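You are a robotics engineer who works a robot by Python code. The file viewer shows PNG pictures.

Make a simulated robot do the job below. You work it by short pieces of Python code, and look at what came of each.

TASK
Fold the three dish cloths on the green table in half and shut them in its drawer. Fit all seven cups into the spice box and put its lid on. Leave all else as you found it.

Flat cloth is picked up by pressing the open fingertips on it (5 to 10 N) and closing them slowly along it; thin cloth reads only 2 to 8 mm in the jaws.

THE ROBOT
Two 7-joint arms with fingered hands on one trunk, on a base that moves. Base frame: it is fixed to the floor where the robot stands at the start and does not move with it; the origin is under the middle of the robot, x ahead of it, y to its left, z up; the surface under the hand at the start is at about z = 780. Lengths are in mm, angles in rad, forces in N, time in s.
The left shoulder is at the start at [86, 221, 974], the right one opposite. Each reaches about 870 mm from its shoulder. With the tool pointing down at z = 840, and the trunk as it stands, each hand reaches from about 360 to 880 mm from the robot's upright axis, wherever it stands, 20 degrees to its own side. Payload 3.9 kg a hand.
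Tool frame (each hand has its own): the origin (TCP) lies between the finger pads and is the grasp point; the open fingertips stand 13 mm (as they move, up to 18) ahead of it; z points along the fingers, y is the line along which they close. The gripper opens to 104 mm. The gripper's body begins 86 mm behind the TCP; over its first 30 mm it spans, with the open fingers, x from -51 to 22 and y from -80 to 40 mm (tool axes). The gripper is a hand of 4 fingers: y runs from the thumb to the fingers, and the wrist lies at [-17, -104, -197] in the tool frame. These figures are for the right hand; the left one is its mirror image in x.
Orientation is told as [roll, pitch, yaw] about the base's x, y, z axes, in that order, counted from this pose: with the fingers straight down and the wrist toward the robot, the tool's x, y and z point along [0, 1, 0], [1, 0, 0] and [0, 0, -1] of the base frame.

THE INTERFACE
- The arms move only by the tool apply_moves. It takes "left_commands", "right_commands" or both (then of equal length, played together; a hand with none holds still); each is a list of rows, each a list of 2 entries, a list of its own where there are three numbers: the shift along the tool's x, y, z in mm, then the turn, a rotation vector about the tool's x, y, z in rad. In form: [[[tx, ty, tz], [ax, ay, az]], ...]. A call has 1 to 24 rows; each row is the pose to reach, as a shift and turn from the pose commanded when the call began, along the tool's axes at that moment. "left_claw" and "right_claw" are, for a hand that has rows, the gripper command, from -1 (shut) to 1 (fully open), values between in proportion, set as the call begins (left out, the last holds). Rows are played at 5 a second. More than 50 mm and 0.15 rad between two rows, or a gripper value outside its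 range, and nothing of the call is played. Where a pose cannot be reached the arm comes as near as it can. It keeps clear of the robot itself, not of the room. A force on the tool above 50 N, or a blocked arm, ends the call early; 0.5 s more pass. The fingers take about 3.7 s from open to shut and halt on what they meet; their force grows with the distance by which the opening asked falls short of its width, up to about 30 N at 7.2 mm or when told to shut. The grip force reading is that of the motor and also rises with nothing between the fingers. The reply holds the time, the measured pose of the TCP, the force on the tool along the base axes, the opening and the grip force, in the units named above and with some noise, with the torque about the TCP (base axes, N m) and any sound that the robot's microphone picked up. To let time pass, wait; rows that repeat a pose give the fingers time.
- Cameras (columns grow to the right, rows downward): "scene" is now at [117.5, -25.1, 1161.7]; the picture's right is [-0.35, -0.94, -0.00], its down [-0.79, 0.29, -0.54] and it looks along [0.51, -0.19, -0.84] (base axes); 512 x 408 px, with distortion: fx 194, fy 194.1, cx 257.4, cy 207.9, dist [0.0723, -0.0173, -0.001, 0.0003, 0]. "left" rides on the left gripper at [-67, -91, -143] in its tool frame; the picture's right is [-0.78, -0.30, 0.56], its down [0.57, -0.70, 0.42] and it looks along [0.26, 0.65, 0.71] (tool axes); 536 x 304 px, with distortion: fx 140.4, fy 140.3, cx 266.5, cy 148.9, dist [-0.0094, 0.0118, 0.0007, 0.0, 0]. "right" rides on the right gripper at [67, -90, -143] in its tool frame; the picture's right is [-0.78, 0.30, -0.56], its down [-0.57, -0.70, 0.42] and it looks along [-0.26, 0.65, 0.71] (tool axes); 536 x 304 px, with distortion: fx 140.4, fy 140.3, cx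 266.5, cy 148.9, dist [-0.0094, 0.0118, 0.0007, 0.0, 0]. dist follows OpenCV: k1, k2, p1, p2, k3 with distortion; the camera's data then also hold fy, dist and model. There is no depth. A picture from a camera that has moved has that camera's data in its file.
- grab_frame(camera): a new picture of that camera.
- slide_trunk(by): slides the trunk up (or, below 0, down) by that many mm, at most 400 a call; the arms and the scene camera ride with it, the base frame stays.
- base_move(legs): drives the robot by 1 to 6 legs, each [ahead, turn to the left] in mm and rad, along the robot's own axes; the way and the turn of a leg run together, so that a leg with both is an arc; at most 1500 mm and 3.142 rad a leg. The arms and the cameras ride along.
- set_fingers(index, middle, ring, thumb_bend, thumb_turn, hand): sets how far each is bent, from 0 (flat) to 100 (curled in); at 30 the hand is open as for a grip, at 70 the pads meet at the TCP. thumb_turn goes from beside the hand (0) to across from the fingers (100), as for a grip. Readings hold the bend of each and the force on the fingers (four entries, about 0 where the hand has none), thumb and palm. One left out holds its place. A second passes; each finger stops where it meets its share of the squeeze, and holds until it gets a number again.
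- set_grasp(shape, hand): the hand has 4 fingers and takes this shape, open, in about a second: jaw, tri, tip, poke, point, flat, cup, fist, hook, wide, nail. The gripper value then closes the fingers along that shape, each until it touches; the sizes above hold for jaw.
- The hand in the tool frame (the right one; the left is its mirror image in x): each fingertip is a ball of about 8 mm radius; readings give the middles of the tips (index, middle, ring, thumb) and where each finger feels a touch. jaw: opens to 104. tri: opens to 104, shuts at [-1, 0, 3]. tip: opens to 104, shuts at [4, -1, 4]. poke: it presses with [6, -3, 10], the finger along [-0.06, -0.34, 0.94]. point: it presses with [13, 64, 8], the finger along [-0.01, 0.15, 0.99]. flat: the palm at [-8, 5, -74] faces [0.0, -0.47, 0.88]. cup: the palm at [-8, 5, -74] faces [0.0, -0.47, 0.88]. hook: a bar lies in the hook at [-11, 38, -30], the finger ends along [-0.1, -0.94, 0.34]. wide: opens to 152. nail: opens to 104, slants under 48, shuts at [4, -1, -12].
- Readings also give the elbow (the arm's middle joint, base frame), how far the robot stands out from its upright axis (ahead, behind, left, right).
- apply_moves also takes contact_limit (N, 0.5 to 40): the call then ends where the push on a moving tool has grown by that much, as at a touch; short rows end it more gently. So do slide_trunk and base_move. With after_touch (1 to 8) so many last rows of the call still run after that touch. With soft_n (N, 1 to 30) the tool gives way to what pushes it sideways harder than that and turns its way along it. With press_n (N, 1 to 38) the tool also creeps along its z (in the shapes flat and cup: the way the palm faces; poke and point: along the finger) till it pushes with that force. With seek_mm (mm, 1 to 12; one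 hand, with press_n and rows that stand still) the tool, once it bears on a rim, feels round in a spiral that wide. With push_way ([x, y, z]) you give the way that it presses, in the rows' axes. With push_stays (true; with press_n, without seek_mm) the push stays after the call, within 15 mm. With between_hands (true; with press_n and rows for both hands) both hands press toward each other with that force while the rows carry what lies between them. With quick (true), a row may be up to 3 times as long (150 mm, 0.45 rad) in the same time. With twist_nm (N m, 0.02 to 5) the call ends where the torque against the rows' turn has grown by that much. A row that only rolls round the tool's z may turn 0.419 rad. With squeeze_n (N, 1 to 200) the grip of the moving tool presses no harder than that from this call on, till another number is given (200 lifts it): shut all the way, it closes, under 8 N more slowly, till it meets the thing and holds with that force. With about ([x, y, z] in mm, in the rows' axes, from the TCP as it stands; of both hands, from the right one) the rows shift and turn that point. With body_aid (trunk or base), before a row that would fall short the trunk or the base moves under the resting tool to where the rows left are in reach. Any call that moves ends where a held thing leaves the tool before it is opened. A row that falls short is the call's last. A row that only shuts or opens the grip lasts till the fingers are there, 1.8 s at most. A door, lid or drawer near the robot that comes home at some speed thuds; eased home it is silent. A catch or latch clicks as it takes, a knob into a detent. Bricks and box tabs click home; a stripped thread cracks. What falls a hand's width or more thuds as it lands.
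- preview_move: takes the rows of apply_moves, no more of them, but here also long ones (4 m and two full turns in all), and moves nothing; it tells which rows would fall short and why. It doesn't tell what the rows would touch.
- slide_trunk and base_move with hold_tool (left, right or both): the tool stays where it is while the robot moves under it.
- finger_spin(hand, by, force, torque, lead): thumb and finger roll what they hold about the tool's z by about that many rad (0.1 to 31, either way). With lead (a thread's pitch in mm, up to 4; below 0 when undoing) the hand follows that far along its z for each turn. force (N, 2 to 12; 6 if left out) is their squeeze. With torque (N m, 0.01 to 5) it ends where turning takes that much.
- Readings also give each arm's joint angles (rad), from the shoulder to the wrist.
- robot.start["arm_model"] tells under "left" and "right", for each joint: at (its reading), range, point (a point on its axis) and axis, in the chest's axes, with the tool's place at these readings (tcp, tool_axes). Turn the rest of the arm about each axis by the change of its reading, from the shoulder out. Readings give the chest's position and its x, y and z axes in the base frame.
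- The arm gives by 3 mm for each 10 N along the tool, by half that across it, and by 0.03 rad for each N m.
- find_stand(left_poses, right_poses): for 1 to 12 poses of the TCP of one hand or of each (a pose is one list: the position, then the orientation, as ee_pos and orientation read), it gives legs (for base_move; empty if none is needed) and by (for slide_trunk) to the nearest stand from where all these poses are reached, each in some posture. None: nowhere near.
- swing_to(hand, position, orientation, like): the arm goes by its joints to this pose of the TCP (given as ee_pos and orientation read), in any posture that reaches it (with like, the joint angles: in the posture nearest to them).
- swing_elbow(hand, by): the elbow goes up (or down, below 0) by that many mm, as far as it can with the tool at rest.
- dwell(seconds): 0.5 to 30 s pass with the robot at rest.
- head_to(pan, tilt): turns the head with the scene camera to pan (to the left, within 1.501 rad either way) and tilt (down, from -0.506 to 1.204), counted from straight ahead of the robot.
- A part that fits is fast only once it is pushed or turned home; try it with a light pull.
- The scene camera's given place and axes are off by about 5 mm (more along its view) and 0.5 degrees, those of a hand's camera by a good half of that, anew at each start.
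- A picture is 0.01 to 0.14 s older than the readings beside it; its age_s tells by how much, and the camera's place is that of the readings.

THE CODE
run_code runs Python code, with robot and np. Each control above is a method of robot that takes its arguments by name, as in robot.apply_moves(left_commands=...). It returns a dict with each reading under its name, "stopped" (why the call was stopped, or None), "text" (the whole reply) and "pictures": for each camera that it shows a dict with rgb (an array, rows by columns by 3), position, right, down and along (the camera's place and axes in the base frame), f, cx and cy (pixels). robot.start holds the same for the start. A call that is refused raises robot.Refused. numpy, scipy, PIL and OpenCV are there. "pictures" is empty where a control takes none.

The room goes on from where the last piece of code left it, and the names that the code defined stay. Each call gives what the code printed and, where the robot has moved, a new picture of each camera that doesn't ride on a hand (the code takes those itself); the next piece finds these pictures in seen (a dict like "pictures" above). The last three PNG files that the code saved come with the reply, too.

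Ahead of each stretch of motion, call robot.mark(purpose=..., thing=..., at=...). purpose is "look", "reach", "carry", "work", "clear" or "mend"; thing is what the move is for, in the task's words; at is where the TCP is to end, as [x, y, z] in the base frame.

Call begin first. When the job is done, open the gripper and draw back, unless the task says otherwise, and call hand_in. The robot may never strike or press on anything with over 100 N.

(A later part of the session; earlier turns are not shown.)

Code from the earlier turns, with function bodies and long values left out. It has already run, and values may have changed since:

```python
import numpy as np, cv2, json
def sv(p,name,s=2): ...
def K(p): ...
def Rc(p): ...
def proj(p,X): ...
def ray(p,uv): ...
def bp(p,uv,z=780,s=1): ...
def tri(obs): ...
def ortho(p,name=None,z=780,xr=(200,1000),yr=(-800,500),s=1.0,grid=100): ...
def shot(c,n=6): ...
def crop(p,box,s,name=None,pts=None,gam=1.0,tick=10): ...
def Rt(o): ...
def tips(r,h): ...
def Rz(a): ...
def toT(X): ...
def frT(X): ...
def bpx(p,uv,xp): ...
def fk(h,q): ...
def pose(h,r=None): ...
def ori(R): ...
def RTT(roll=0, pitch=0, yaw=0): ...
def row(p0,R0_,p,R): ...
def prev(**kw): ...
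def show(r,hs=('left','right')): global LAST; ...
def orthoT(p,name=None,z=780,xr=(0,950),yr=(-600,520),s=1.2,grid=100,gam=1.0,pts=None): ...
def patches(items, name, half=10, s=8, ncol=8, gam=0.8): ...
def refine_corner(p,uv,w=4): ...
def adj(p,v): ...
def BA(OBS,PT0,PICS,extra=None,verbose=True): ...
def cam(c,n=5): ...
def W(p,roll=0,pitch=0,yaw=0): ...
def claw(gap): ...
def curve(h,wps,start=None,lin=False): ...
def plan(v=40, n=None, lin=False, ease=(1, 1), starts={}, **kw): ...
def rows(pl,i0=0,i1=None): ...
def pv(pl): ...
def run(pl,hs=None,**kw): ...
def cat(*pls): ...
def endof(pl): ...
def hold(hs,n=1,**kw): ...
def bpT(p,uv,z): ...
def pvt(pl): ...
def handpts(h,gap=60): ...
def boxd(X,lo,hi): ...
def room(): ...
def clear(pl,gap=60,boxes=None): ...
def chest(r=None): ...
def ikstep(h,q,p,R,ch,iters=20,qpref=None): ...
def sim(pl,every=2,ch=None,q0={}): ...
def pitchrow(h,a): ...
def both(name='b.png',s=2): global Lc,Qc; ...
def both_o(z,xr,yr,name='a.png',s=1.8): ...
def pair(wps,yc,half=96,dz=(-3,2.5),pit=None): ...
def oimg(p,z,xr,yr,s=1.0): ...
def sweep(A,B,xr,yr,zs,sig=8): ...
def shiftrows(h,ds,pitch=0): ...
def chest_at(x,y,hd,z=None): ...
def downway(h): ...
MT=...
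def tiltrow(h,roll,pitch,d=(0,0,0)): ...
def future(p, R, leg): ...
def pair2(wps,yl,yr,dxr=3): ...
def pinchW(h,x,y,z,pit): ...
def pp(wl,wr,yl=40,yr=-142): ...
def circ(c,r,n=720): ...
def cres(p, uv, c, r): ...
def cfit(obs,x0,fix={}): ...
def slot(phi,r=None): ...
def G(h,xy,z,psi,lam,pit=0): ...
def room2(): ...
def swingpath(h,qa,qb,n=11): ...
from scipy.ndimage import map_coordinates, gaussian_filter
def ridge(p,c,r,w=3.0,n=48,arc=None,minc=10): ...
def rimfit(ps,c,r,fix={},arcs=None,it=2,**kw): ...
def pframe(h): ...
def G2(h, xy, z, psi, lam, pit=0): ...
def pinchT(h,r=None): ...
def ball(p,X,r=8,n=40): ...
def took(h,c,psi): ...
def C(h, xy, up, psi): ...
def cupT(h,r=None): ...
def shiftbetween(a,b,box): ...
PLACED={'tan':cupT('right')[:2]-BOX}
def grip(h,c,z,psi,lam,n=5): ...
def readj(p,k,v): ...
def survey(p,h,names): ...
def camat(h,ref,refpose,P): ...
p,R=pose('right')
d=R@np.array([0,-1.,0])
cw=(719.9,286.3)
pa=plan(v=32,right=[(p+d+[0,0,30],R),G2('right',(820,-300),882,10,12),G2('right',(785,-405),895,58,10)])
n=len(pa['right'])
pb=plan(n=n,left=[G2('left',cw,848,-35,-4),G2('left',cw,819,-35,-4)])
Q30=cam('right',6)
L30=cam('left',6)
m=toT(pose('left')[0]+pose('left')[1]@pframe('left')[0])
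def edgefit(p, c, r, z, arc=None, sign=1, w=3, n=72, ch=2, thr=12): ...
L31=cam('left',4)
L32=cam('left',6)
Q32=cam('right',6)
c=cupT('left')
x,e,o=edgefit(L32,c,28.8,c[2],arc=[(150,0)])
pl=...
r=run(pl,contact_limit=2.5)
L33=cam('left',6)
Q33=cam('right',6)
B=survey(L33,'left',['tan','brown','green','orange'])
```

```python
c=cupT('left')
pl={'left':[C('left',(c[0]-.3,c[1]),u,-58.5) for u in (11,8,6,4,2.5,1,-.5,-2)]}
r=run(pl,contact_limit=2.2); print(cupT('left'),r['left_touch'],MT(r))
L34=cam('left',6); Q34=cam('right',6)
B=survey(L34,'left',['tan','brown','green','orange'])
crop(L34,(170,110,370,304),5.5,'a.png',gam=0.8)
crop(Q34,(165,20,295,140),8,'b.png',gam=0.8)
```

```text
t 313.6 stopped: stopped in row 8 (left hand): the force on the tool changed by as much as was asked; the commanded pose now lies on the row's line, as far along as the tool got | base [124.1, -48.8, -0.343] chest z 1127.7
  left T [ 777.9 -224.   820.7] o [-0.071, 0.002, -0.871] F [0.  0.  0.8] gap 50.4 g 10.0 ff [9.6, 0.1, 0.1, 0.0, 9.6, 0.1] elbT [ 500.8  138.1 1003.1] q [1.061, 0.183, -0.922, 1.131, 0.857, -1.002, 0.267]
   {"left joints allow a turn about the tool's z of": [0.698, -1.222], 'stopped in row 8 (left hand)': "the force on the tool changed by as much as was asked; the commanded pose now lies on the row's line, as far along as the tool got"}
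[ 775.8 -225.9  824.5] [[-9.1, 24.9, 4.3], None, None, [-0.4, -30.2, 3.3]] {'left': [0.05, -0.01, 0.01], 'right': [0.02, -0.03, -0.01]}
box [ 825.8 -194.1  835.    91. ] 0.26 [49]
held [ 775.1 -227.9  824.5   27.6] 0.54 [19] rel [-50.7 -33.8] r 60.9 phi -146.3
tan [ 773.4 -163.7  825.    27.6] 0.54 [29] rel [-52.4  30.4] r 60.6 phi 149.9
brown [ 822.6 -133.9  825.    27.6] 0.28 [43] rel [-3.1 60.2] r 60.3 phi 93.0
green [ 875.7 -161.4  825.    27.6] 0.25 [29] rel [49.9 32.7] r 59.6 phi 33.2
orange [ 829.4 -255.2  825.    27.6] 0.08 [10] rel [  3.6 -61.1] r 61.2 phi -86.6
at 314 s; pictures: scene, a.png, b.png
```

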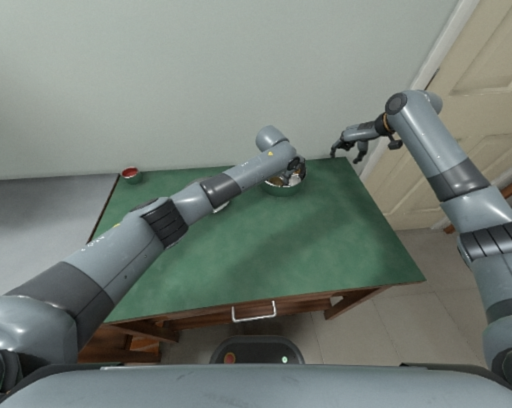

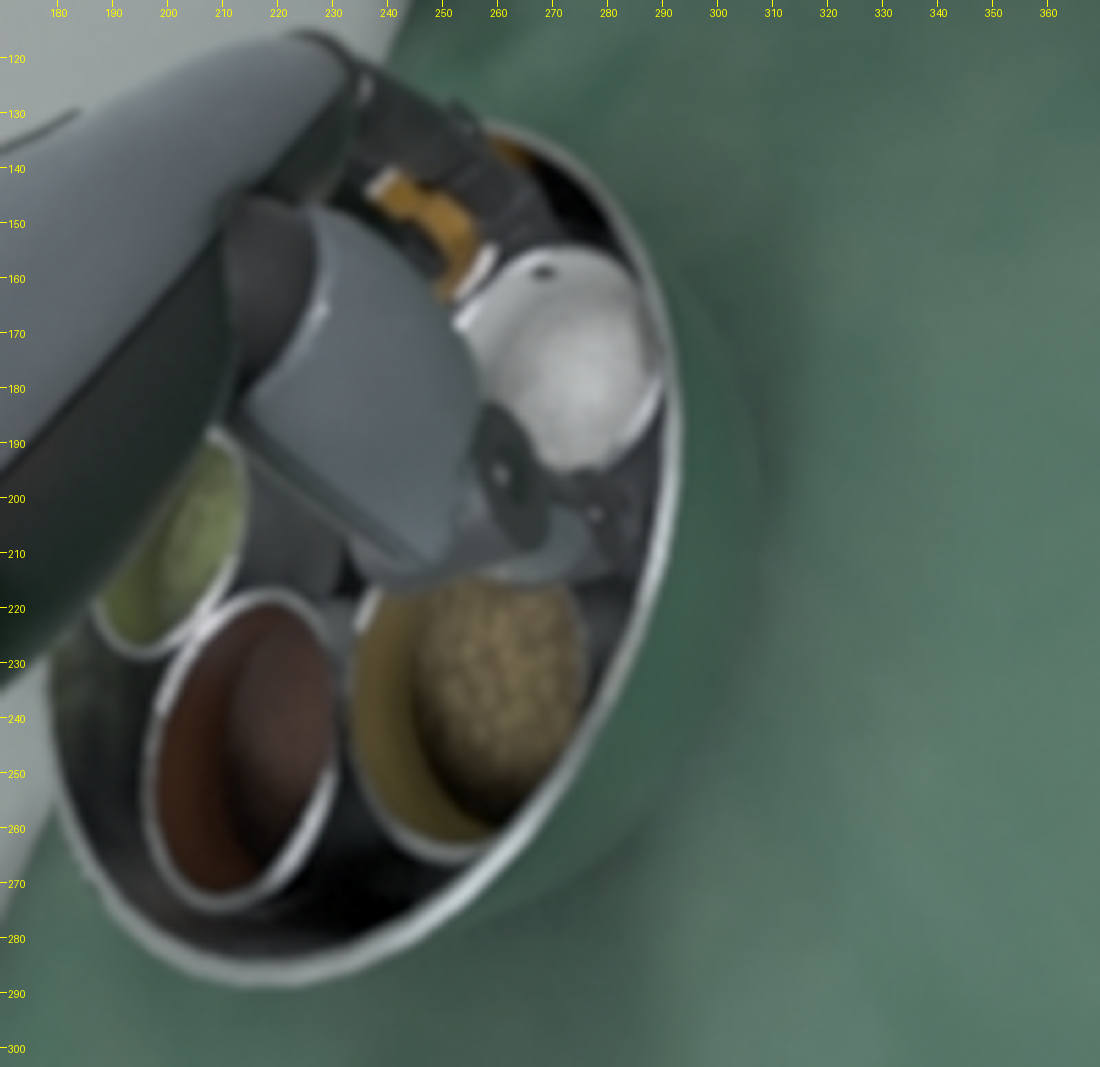

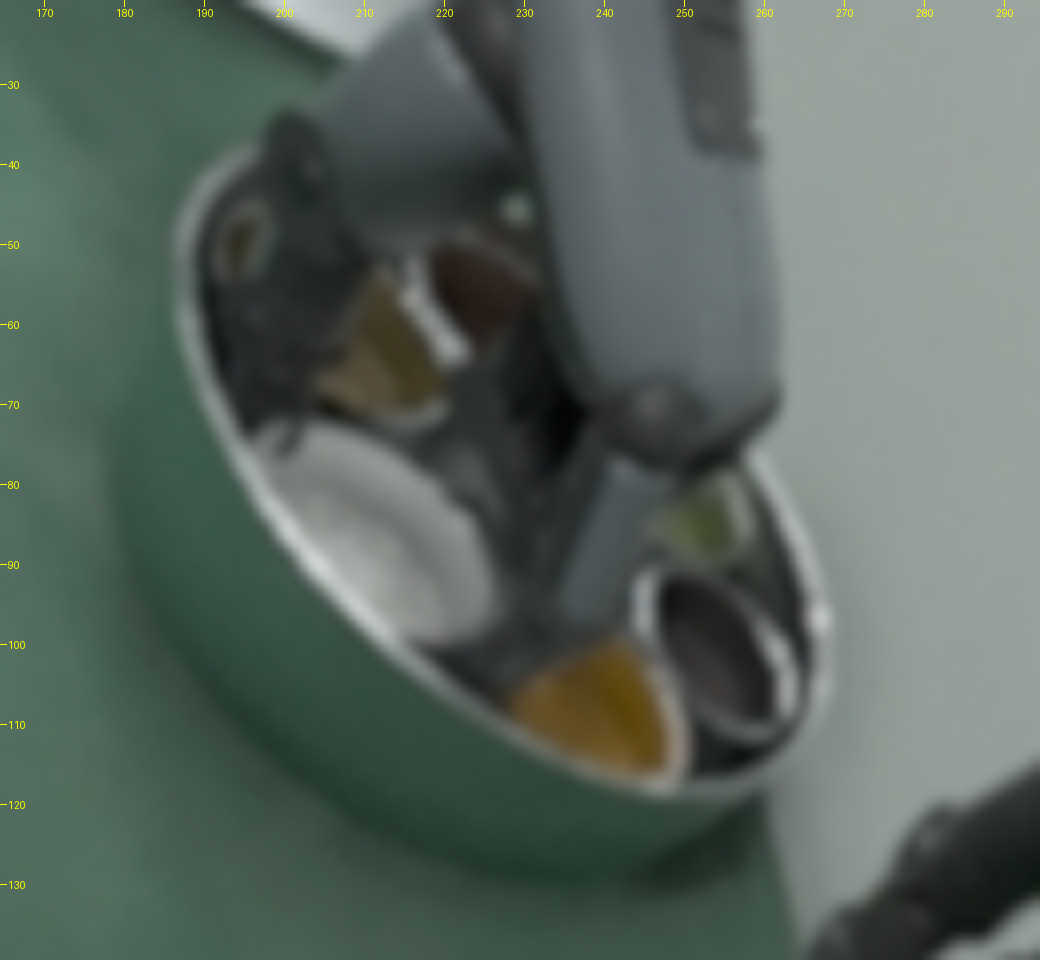

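```python
PLACED.update(white=np.array([-50.7,-33]))
p,R=pose('left')
robot.mark(purpose='clear',thing='white spice cup',at=(p+[0,0,50]).tolist())
r=run({'left':[(p,R),(p+[0,0,1],R),(p+[0,0,2],R)]},left_claw=claw(57))
cr=(884.5,379)
pl=plan(v=44,left=[(p+[0,0,30],R),G2('left',(785,-165),882,-58,0),G2('left',(820,120),895,-60,12),G2('left',(868,350),876,-62,20),G2('left',(880,377),852,-62,20)])
print(len(pl['left']),pvt(pl))
robot.mark(purpose='reach',thing='red spice cup',at=G2('left',cr,820.5,-62,20)[0].tolist())
r=run(pl)
L35=cam('left',6); Q35=cam('right',8); S35=cam('scene',8)
print(rimfit([L35],(*cr,822.3),27.6,{'z':822.3}))
crop(L35,(200,100,340,250),6,'a.png',gam=0.7)
crop(Q35,(165,20,295,140),8,'b.png',gam=0.8)
crop(S35,(250,145,315,200),14,'c.png',gam=0.8)
```

```text
t 315.1 stopped: None | base [124.1, -48.8, -0.343] chest z 1127.7
  left T [ 778.2 -224.2  822.3] o [-0.071, 0.002, -0.871] F [-0.4 -0.1  0. ] gap 57.6 g 0.1 ff [0.2, 0.1, 0.1, 0.0, 0.2, 0.1] elbT [ 501.9  138.3 1004.1] q [1.061, 0.183, -0.92, 1.134, 0.857, -1.004, 0.267]
   {"left joints allow a turn about the tool's z of": [0.698, -1.396]}
18 every row is in reach
t 319.2 stopped: None | base [124.1, -48.8, -0.343] chest z 1128.1
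  left T [883.6 378.2 852.1] o [0.346, -0.059, -0.955] F [-0.7 -0.3  0.2] gap 57.1 g 0.0 ff [0.0, 0.0, 0.0, 0.0, 0.0, 0.0] elbT [ 425.8  393.9 1037. ] q [0.658, 1.038, -0.365, 1.129, 1.484, -0.99, -1.058]
   {"left joints allow a turn about the tool's z of": [0.524, -3.142]}
(array([883.5, 376.7, 822.3,  27.7]), 0.12, [35])
at 319 s; pictures: scene, a.png, b.png, c.png
```

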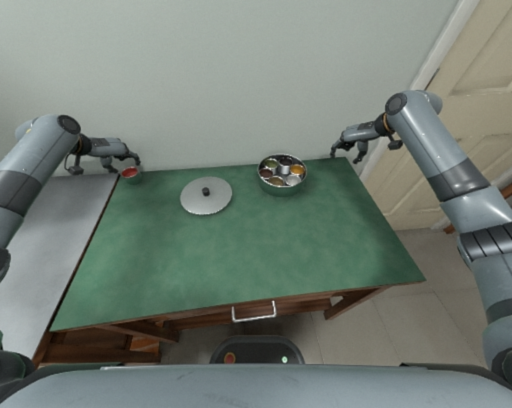

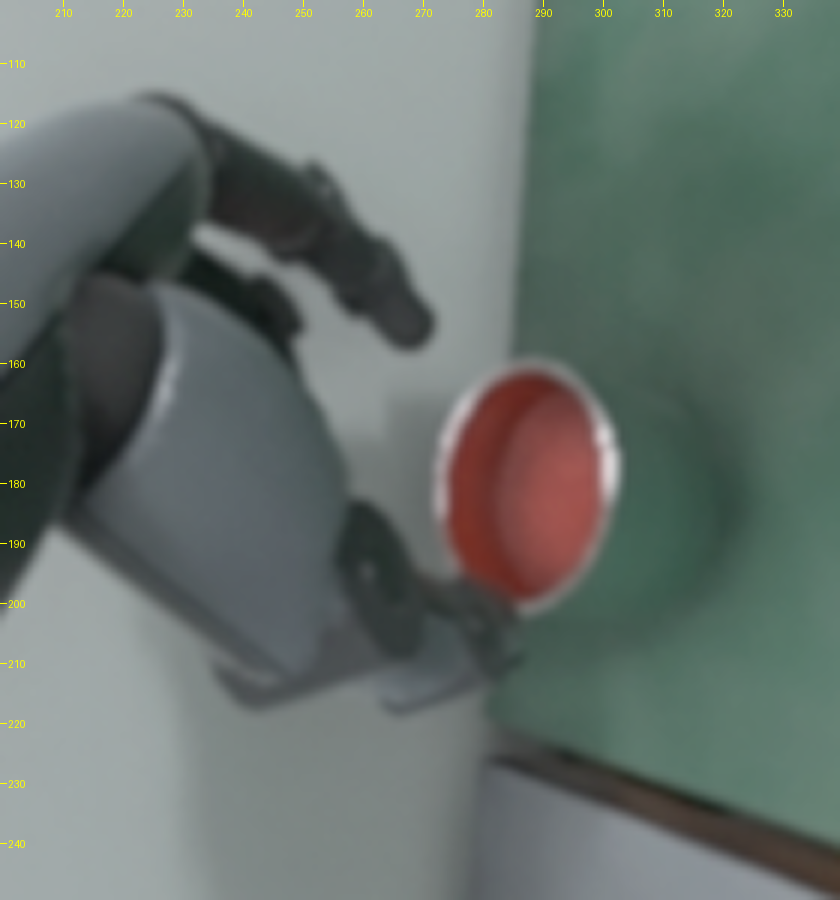

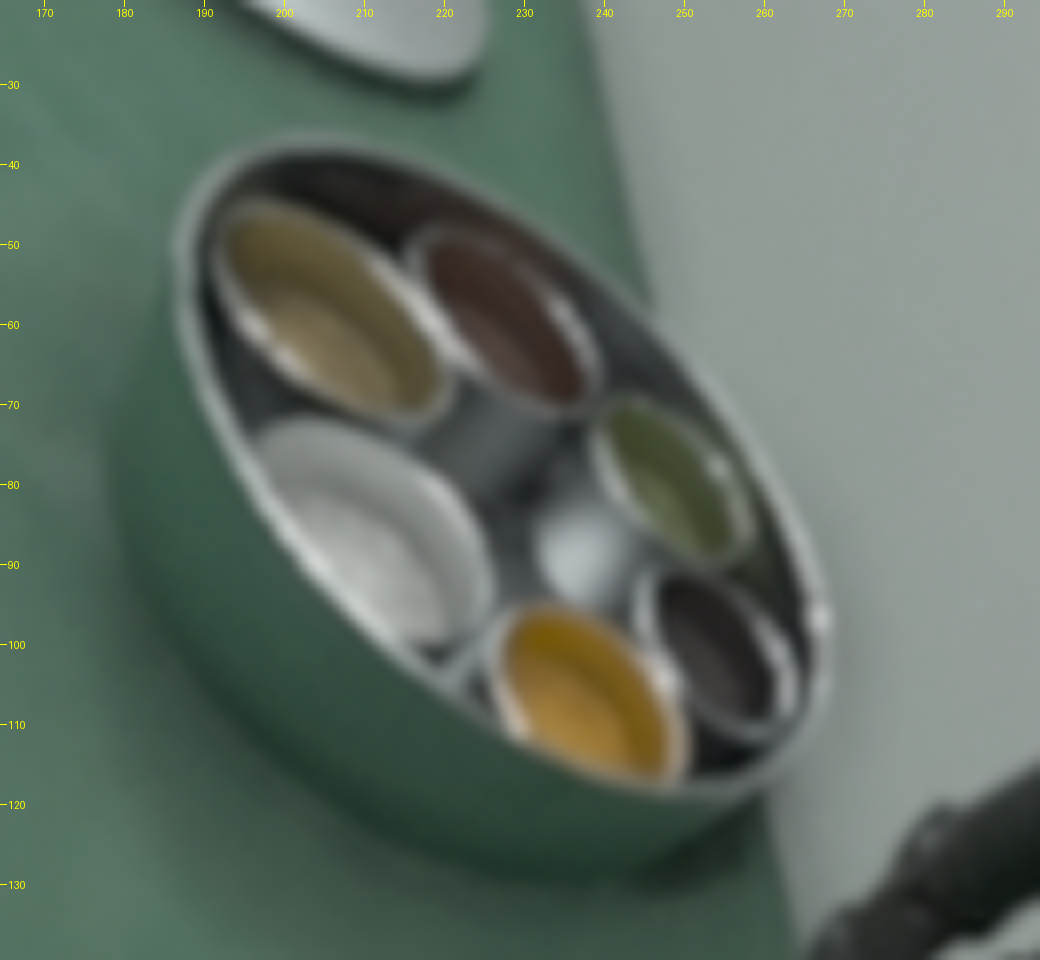

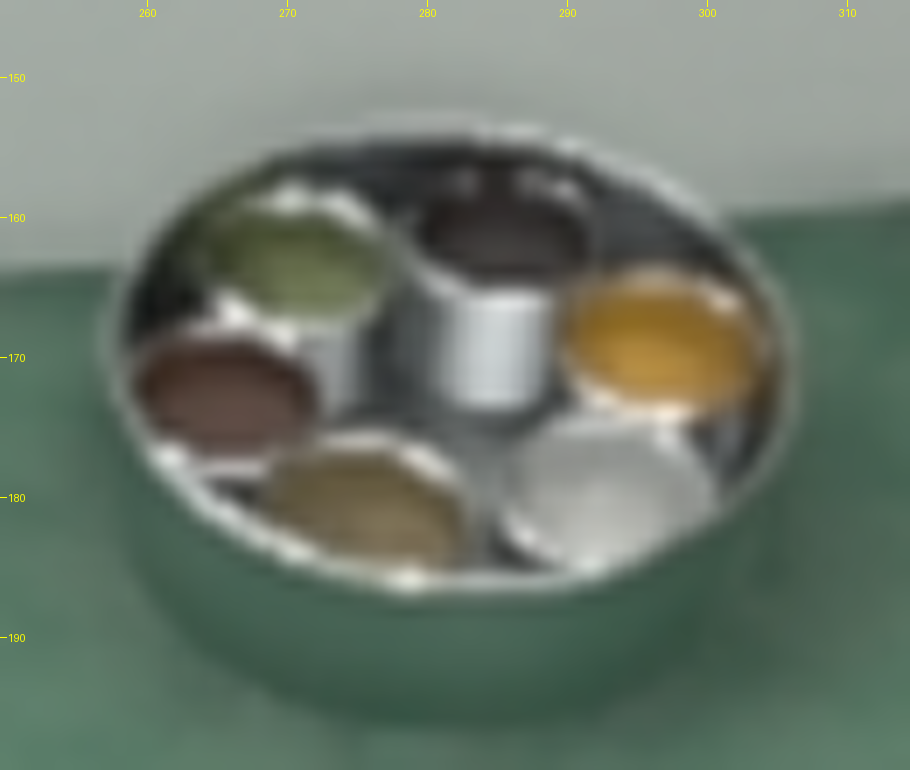

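```python
cr=(883.5,376.7)
pl=plan(n=6,left=[G2('left',cr,820.5,-62,20)]); print(pvt(pl))
robot.mark(purpose='reach',thing='red spice cup',at=pl['left'][-1][0].tolist())
r=run(pl,left_claw=claw(72))
L36=cam('left',4); x,e,n=rimfit([L36],(*cr,822.3),27.6,{'z':822.3,'r':27.6},minc=5); print(x,e,n)
assert np.hypot(x[0]-cr[0],x[1]-cr[1])<4 and not r['stopped']
r=grip('left',(x[0],x[1]),820.5,-62,20)
assert r['left_grip_force']>7 and r['left_finger_gap']>47
L37=cam('left',4); x,e,n=rimfit([L37],(x[0],x[1],822.3),27.6,{'z':822.3,'r':27.6},minc=5); print(x,e,n)
took('left',(x[0],x[1],822.3),-62)
BOX=np.array([827.,-193.8])
pl=plan(v=44,left=[C('left',(880,370),32,-62),C('left',(860,290),70,-61),C('left',(832,0),84,-59),C('left',BOX,72,-57.5)])
print(len(pl['left']),pvt(pl))
robot.mark(purpose='carry',thing='red spice cup',at=C('left',BOX,12,-57.5)[0].tolist())
r=run(pl); print(cupT('left'),r['left_touch'])
L38=cam('left',6); Q38=cam('right',6)
B=survey(L38,'left',['tan','brown','green','black','orange','white'])
crop(L38,(200,100,420,304),5,'a.png',gam=0.8)
crop(Q38,(165,0,295,140),7,'b.png',gam=0.8)
```

```text
every row is in reach
t 320.7 stopped: None | base [124.1, -48.8, -0.343] chest z 1128.1
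  left T [886.8 377.6 822.4] o [0.346, -0.058, -0.955] F [-0.4  0.1  0.3] gap 71.8 g 0.1 ff [0.1, 0.0, 0.0, 0.0, 0.0, 0.1] elbT [ 430.9  384.7 1027. ] q [0.661, 0.988, -0.377, 1.059, 1.477, -0.955, -1.114]
   {"left joints allow a turn about the tool's z of": [0.349, -2.967]}
[882.7 377.4 822.3  27.6] 0.16 [22]
t 322.2 stopped: None | base [124.1, -48.8, -0.343] chest z 1128.1
  left T [886.1 377.9 822.3] o [0.34, -0.054, -0.948] F [-0.6 -0.   0.2] gap 50.9 g 10.1 ff [9.9, 0.0, 0.0, 0.0, 9.9, 0.0] elbT [ 430.9  384.7 1027. ] q [0.661, 0.99, -0.379, 1.065, 1.471, -0.956, -1.1]
   {"left joints allow a turn about the tool's z of": [0.349, -2.967]}
[[-9.6, 30.9, 3.6], [11.3, -2.5, -53.6], [30.1, -7.5, -61.8], [0.8, -35.6, 3.3]] [[-8.0, 26.7, 4.9], None, None, [1.6, -29.9, 3.3]]
[884.8 376.4 822.3  27.6] 0.12 [25]
16 every row is in reach
t 325.9 stopped: None | base [124.1, -48.8, -0.343] chest z 1127.8
  left T [ 826.8 -192.5  893.2] o [0.344, -0.054, -0.871] F [-0.8  0.  -0.3] gap 51.1 g 10.3 ff [9.8, 0.1, 0.0, 0.0, 9.7, 0.0] elbT [ 511.3  142.6 1021. ] q [1.122, 0.22, -0.948, 1.222, 0.51, -1.114, 0.284]
   {"left joints allow a turn about the tool's z of": [0.873, -1.222]}
[ 825.6 -194.1  893.2] [[-8.3, 26.1, 5.1], None, None, [1.1, -28.9, 3.6]]
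box [ 828.4 -193.7  835.    92. ] 0.28 [67]
held [ 825.  -194.1  893.2   27.6] 0.26 [27] rel [-3.4 -0.4] r 3.4 phi -172.8
tan [ 774.9 -162.5  825.    27.6] 0.33 [40] rel [-53.4  31.3] r 61.9 phi 149.7
brown [ 825.2 -132.6  825.    27.6] 0.18 [43] rel [-3.1 61.2] r 61.2 phi 92.9
green [ 877.9 -161.1  825.    27.6] 0.16 [12] rel [49.5 32.6] r 59.3 phi 33.4
black [ 883.1 -220.7  825.    27.6] 0.36 [18] rel [ 54.8 -26.9] r 61.1 phi -26.2
orange [ 831.5 -254.7  825.    27.6] 0.22 [41] rel [  3.2 -61. ] r 61.0 phi -87.0
white [ 775.5 -227.4  825.    27.6] 0.69 [30] rel [-52.9 -33.7] r 62.7 phi -147.5
at 326 s; pictures: scene, a.png, b.png
```

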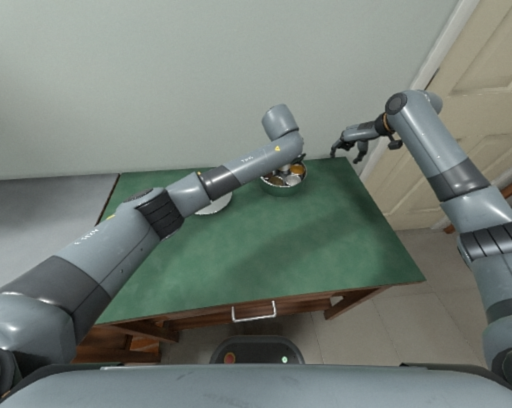

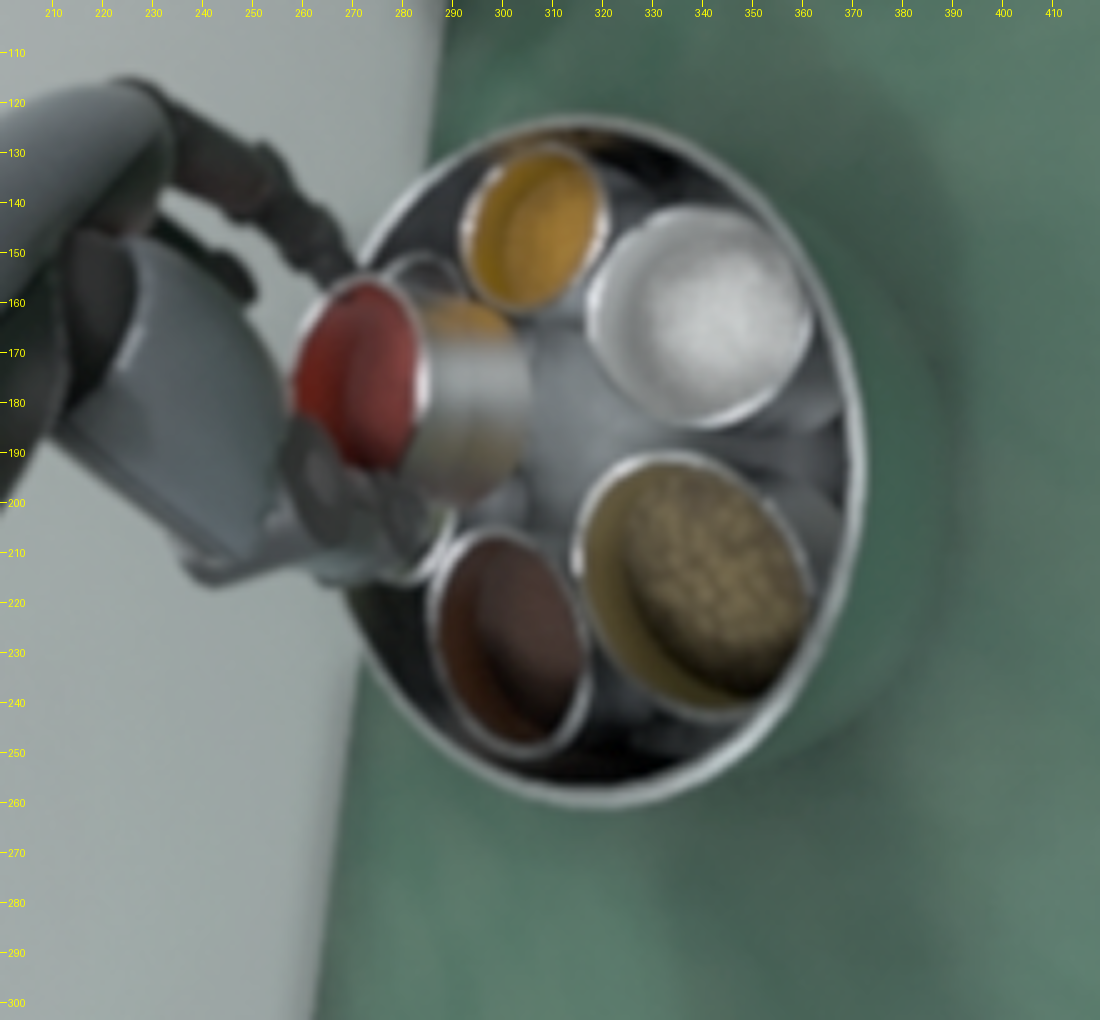

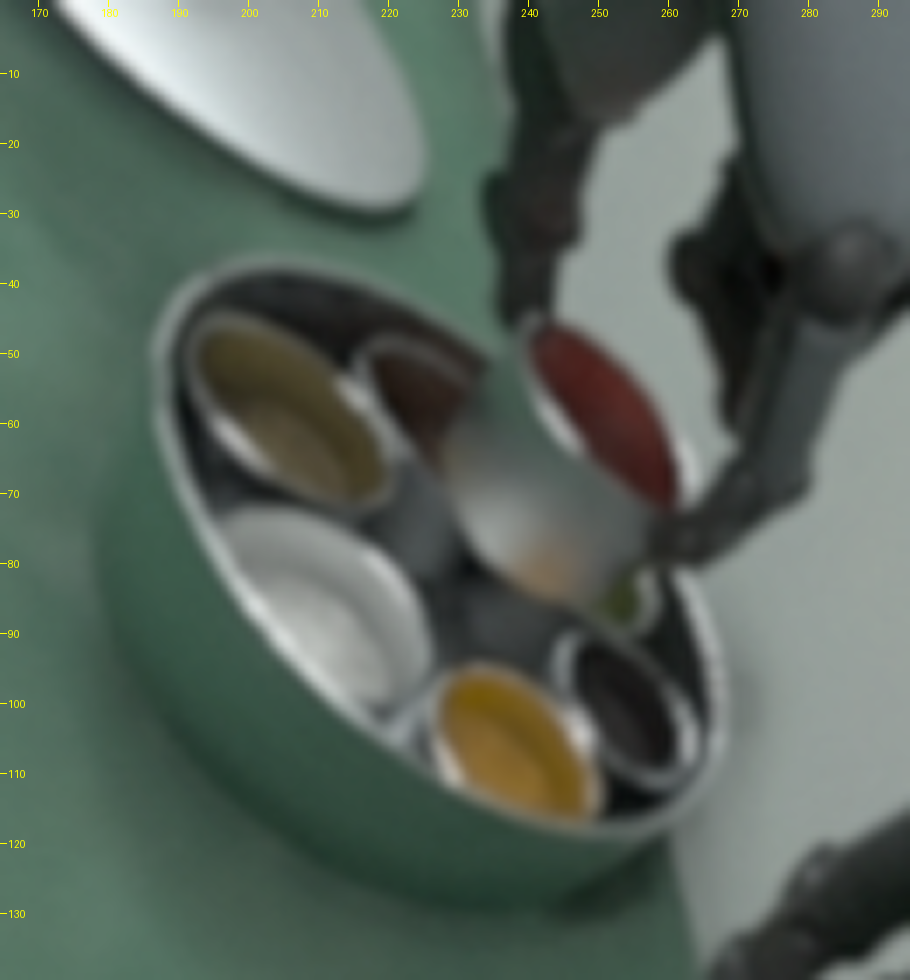

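```python
xy=(828,-193.9)
pl={'left':[C('left',xy,u,-57.5) for u in (66,59,53,48,43,38,33,28,23,19,16,14)]}
r=run(pl,contact_limit=2.2); print(cupT('left'),r['left_touch'],MT(r))
L39=cam('left',6); Q39=cam('right',6)
B=survey(L39,'left',['tan','brown','green','black','orange','white'])
crop(L39,(180,80,400,304),5,'a.png',gam=0.8)
crop(Q39,(165,20,295,140),8,'b.png',gam=0.7)
```

```text
t 329.0 stopped: None | base [124.1, -48.8, -0.343] chest z 1128.3
  left T [ 830.5 -191.3  835.9] o [0.346, -0.054, -0.871] F [-1.  -0.  -0.2] gap 50.6 g 10.1 ff [9.5, 0.0, 0.0, 0.0, 9.4, 0.0] elbT [ 501.6  139.4 1005. ] q [1.072, 0.194, -1.018, 1.127, 0.466, -0.988, 0.316]
   {"left joints allow a turn about the tool's z of": [0.873, -1.222]}
[ 829.3 -192.9  835.9] [[-8.2, 26.9, 4.3], None, None, [-0.3, -30.5, 3.2]] {'left': [0.03, -0.13, 0.04], 'right': [-0.03, -0.07, -0.04]}
box [ 827.1 -193.4  835.    91.2] 0.4 [53]
held [ 828.9 -193.5  835.9   27.6] 0.29 [31] rel [ 1.9 -0.2] r 1.9 phi -4.9
tan [ 774.5 -162.7  825.    27.6] 0.44 [40] rel [-52.6  30.6] r 60.9 phi 149.8
brown [ 824.2 -133.3  825.    27.6] 0.21 [30] rel [-2.9 60.1] r 60.2 phi 92.8
green [ 871.9 -162.9  825.    27.6] 0.33 [6] rel [44.9 30.5] r 54.2 phi 34.2
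black [ 879.4 -224.9  825.    27.6] 0.88 [19] rel [ 52.4 -31.5] r 61.1 phi -31.0
orange [ 830.7 -254.1  825.    27.6] 0.32 [47] rel [  3.6 -60.7] r 60.8 phi -86.6
white [ 775.8 -226.4  825.    27.6] 0.48 [22] rel [-51.3 -33. ] r 61.0 phi -147.2
at 329 s; pictures: scene, a.png, b.png
```

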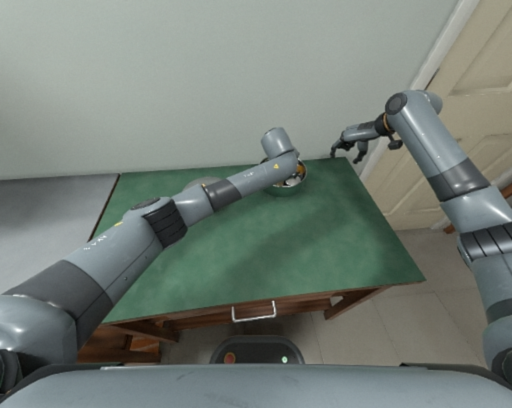

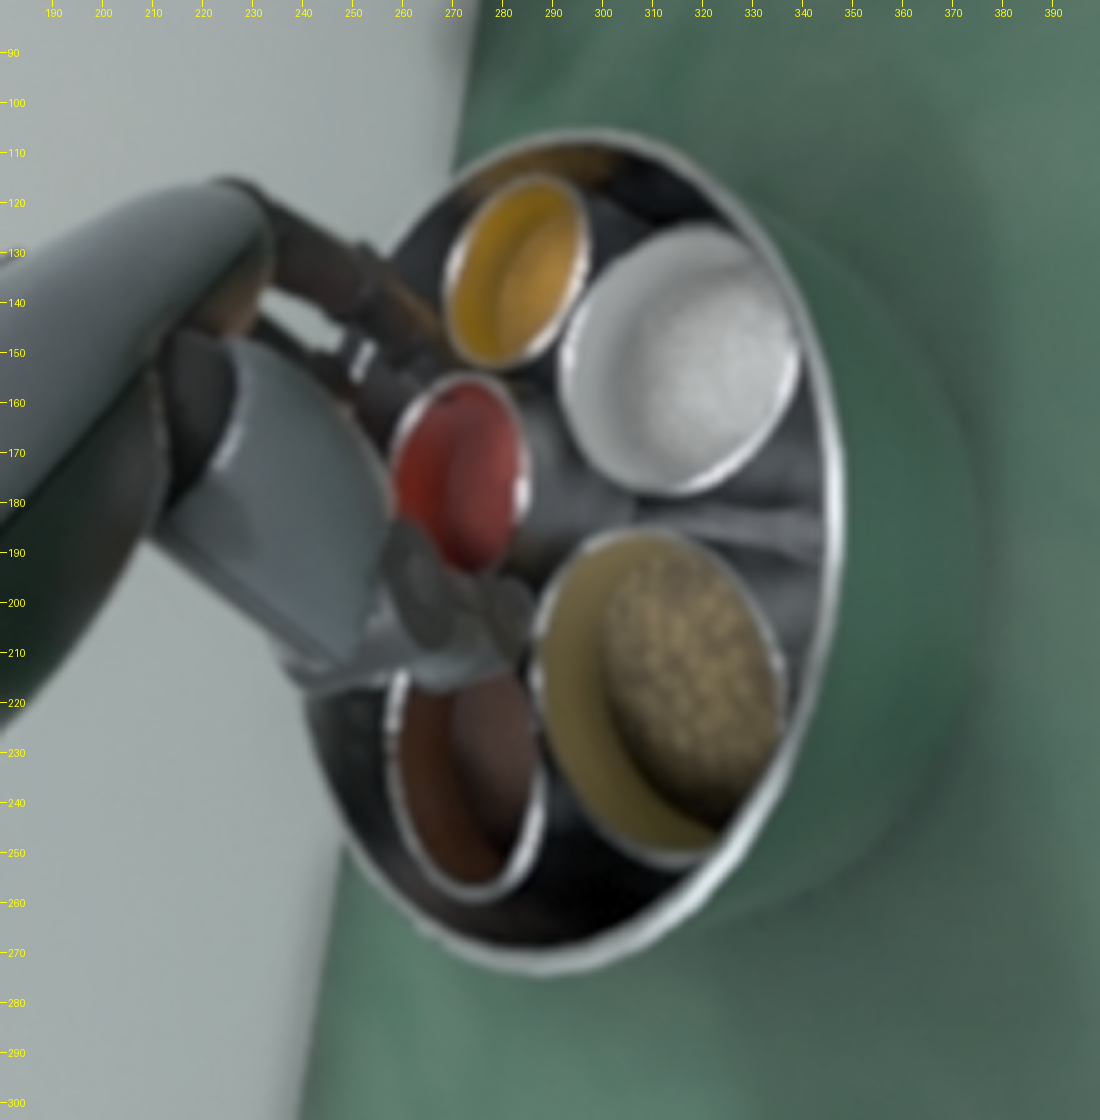

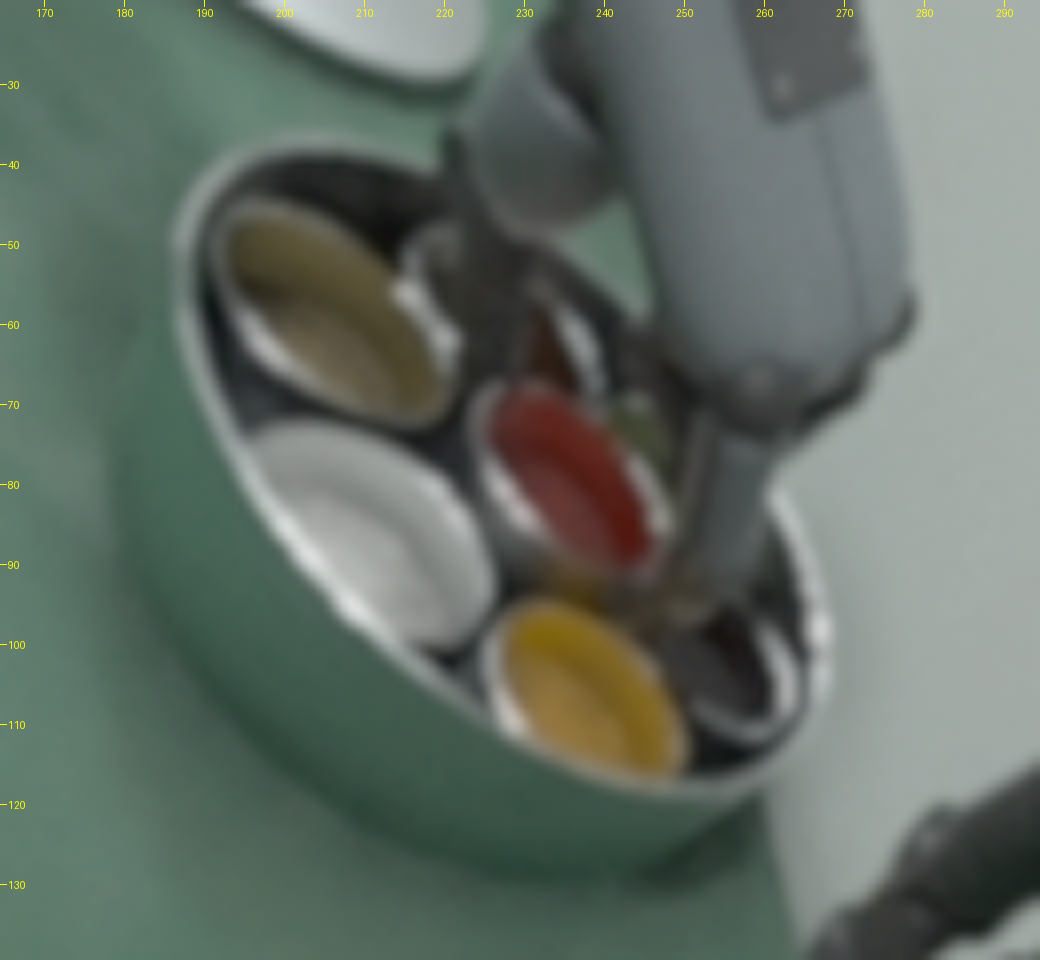

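```python
xy=(826.2,-193.7)
pl={'left':[C('left',xy,u,-57.5) for u in (13,11,9,7,5.5,4,2.5,1,-.5,-2)]}
r=run(pl,contact_limit=2.0); print(cupT('left'),r['left_touch'],MT(r))
L40=cam('left',6); Q40=cam('right',6)
B=survey(L40,'left',['tan','brown','orange','white'])
crop(L40,(180,80,400,304),5,'a.png',gam=0.8)
crop(Q40,(165,20,295,140),8,'b.png',gam=0.7)
```

```text
t 330.1 stopped: stopped in row 3 (left hand): the force on the tool changed by as much as was asked; the commanded pose now lies on the row's line, as far along as the tool got | base [124.1, -48.8, -0.343] chest z 1128.2
  left T [ 827.1 -192.9  836.1] o [0.333, -0.054, -0.871] F [ 0.1 -0.2  0. ] gap 50.8 g 9.7 ff [9.9, 0.0, 0.0, 0.0, 10.6, 0.1] elbT [ 501.4  140.4 1003.9] q [1.066, 0.194, -1.011, 1.14, 0.471, -0.995, 0.316]
   {"left joints allow a turn about the tool's z of": [0.873, -1.222], 'stopped in row 3 (left hand)': "the force on the tool changed by as much as was asked; the commanded pose now lies on the row's line, as far along as the tool got"}
[ 825.9 -194.5  836.1] [[-7.4, 27.5, 5.5], None, None, [0.1, -30.0, 4.3]] {'left': [0.01, -0.08, -0.01], 'right': [-0.01, -0.04, -0.02]}
box [ 826.8 -193.3  835.    91.1] 0.38 [50]
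held [ 825.7 -194.9  836.1   27.6] 0.33 [30] rel [-1.1 -1.6] r 2.0 phi -125.2
tan [ 772.9 -162.9  825.    27.6] 0.58 [41] rel [-53.9  30.4] r 61.9 phi 150.6
brown [ 823.9 -133.2  825.    27.6] 0.22 [32] rel [-2.9 60.1] r 60.2 phi 92.8
orange [ 830.5 -253.5  825.    27.6] 0.42 [39] rel [  3.6 -60.2] r 60.3 phi -86.5
white [ 775.7 -226.2  825.    27.6] 0.43 [21] rel [-51.1 -32.9] r 60.8 phi -147.2
at 330 s; pictures: scene, a.png, b.png
```

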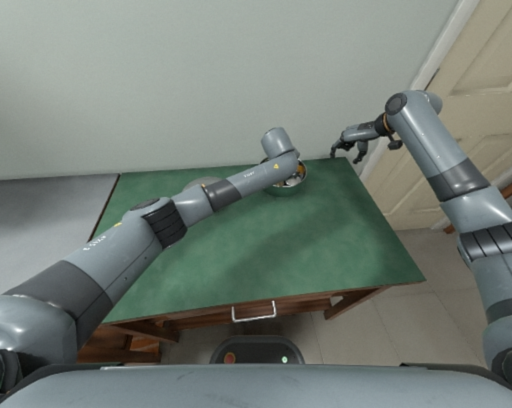

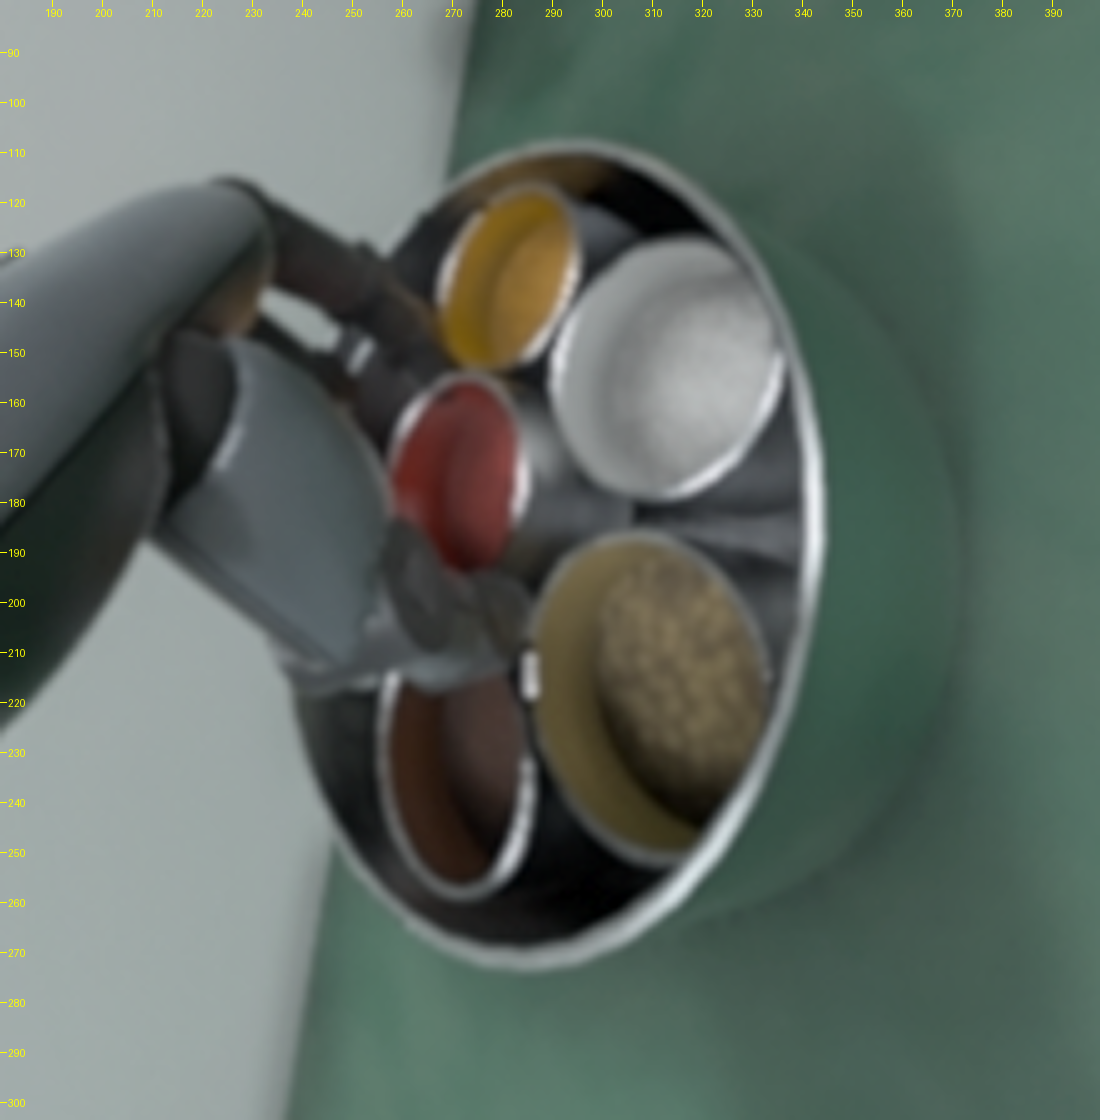

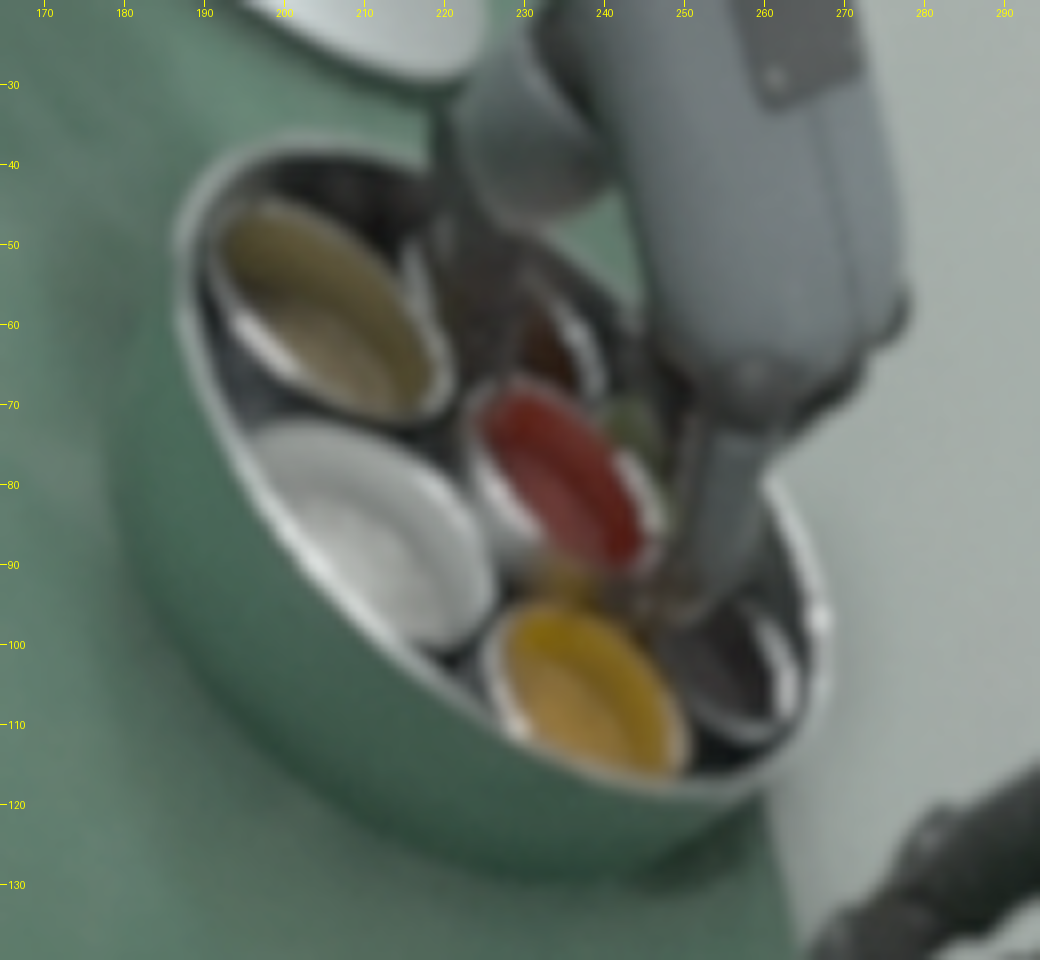

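```python
p,R=pose('left'); p=p+frT(np.array([0.8,0.6,0]))
robot.mark(purpose='clear',thing='red spice cup',at=(p+[0,0,50]).tolist())
r=run({'left':[(p+[0,0,.5],R),(p+[0,0,1],R),(p+[0,0,2],R)]},left_claw=claw(58))
print([ (k,v) for k,v in r.items() if 'sound' in k or 'hear' in k])
pl=plan(v=20,left=[(p+[0,0,25],R),(p+frT(np.array([-5,25,48.])),R)])
r=run(pl)
L41=cam('left',8); Q41=cam('right',8)
crop(L41,(200,70,420,304),5,'a.png',gam=0.8)
crop(Q41,(165,20,295,140),8,'b.png',gam=0.7)
x,e,n=rimfit([L41],(827,-193.5,835),92,{'z':835},n=90,minc=4); print('box',x,e,n); BL=x[:2]
PLACED['red']=np.array([0,0.])
for k,v in PLACED.items():
    try: print(k,rimfit([L41],(*(BL+v),825),27.6,{'z':825},minc=4),rimfit([L41],(*(BL+v),825),27.6,{'r':27.6},minc=4)[0])
    except Exception as ex: print(k,'-')
```

```text
t 331.1 stopped: None | base [124.1, -48.8, -0.343] chest z 1128.2
  left T [ 827.3 -192.2  838. ] o [0.333, -0.054, -0.871] F [ 0.2 -0.3  0.3] gap 58.1 g 0.1 ff [0.0, 0.1, 0.0, 0.0, 0.5, 0.1] elbT [ 502.3  140.7 1004. ] q [1.068, 0.197, -1.009, 1.143, 0.473, -1.0, 0.314]
   {"left joints allow a turn about the tool's z of": [0.873, -1.222]}
[]
t 332.5 stopped: None | base [124.1, -48.8, -0.343] chest z 1128.2
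  left T [ 822.3 -167.5  883.8] o [0.331, -0.056, -0.871] F [-0.5 -0.1  0.2] gap 58.9 g 0.2 ff [0.0, 0.0, 0.0, 0.1, 0.1, 0.1] elbT [ 508.3  168.7 1010. ] q [1.059, 0.295, -0.941, 1.325, 0.51, -1.119, 0.286]
   {"left joints allow a turn about the tool's z of": [1.047, -1.571]}
box [ 828.7 -193.6  835.    92.1] 0.32 [72]
tan (array([ 773.9, -163.1,  825. ,   27.4]), 0.48, [44]) [ 774.7 -163.1  823.5   27.6]
brown (array([ 824.9, -132.5,  825. ,   27.5]), 0.17, [38]) [ 825.6 -132.3  824.1   27.6]
green (array([ 878.2, -160.5,  825. ,   27.5]), 0.25, [31]) [ 878.8 -160.5  824.5   27.6]
black (array([ 882.6, -220.6,  825. ,   27.5]), 0.14, [40]) [ 883.5 -220.8  824.3   27.6]
orange (array([ 831.5, -254.3,  825. ,   27.4]), 0.18, [46]) [ 832.9 -255.1  823.5   27.6]
white (array([ 775.9, -226.9,  825. ,   28.1]), 0.45, [26]) [ 774.1 -225.7  828.1   27.6]
red (array([ 826.8, -195. ,  825. ,   27.5]), 0.15, [43]) [ 827.5 -195.1  824.3   27.6]
at 333 s; pictures: scene, a.png, b.png
```

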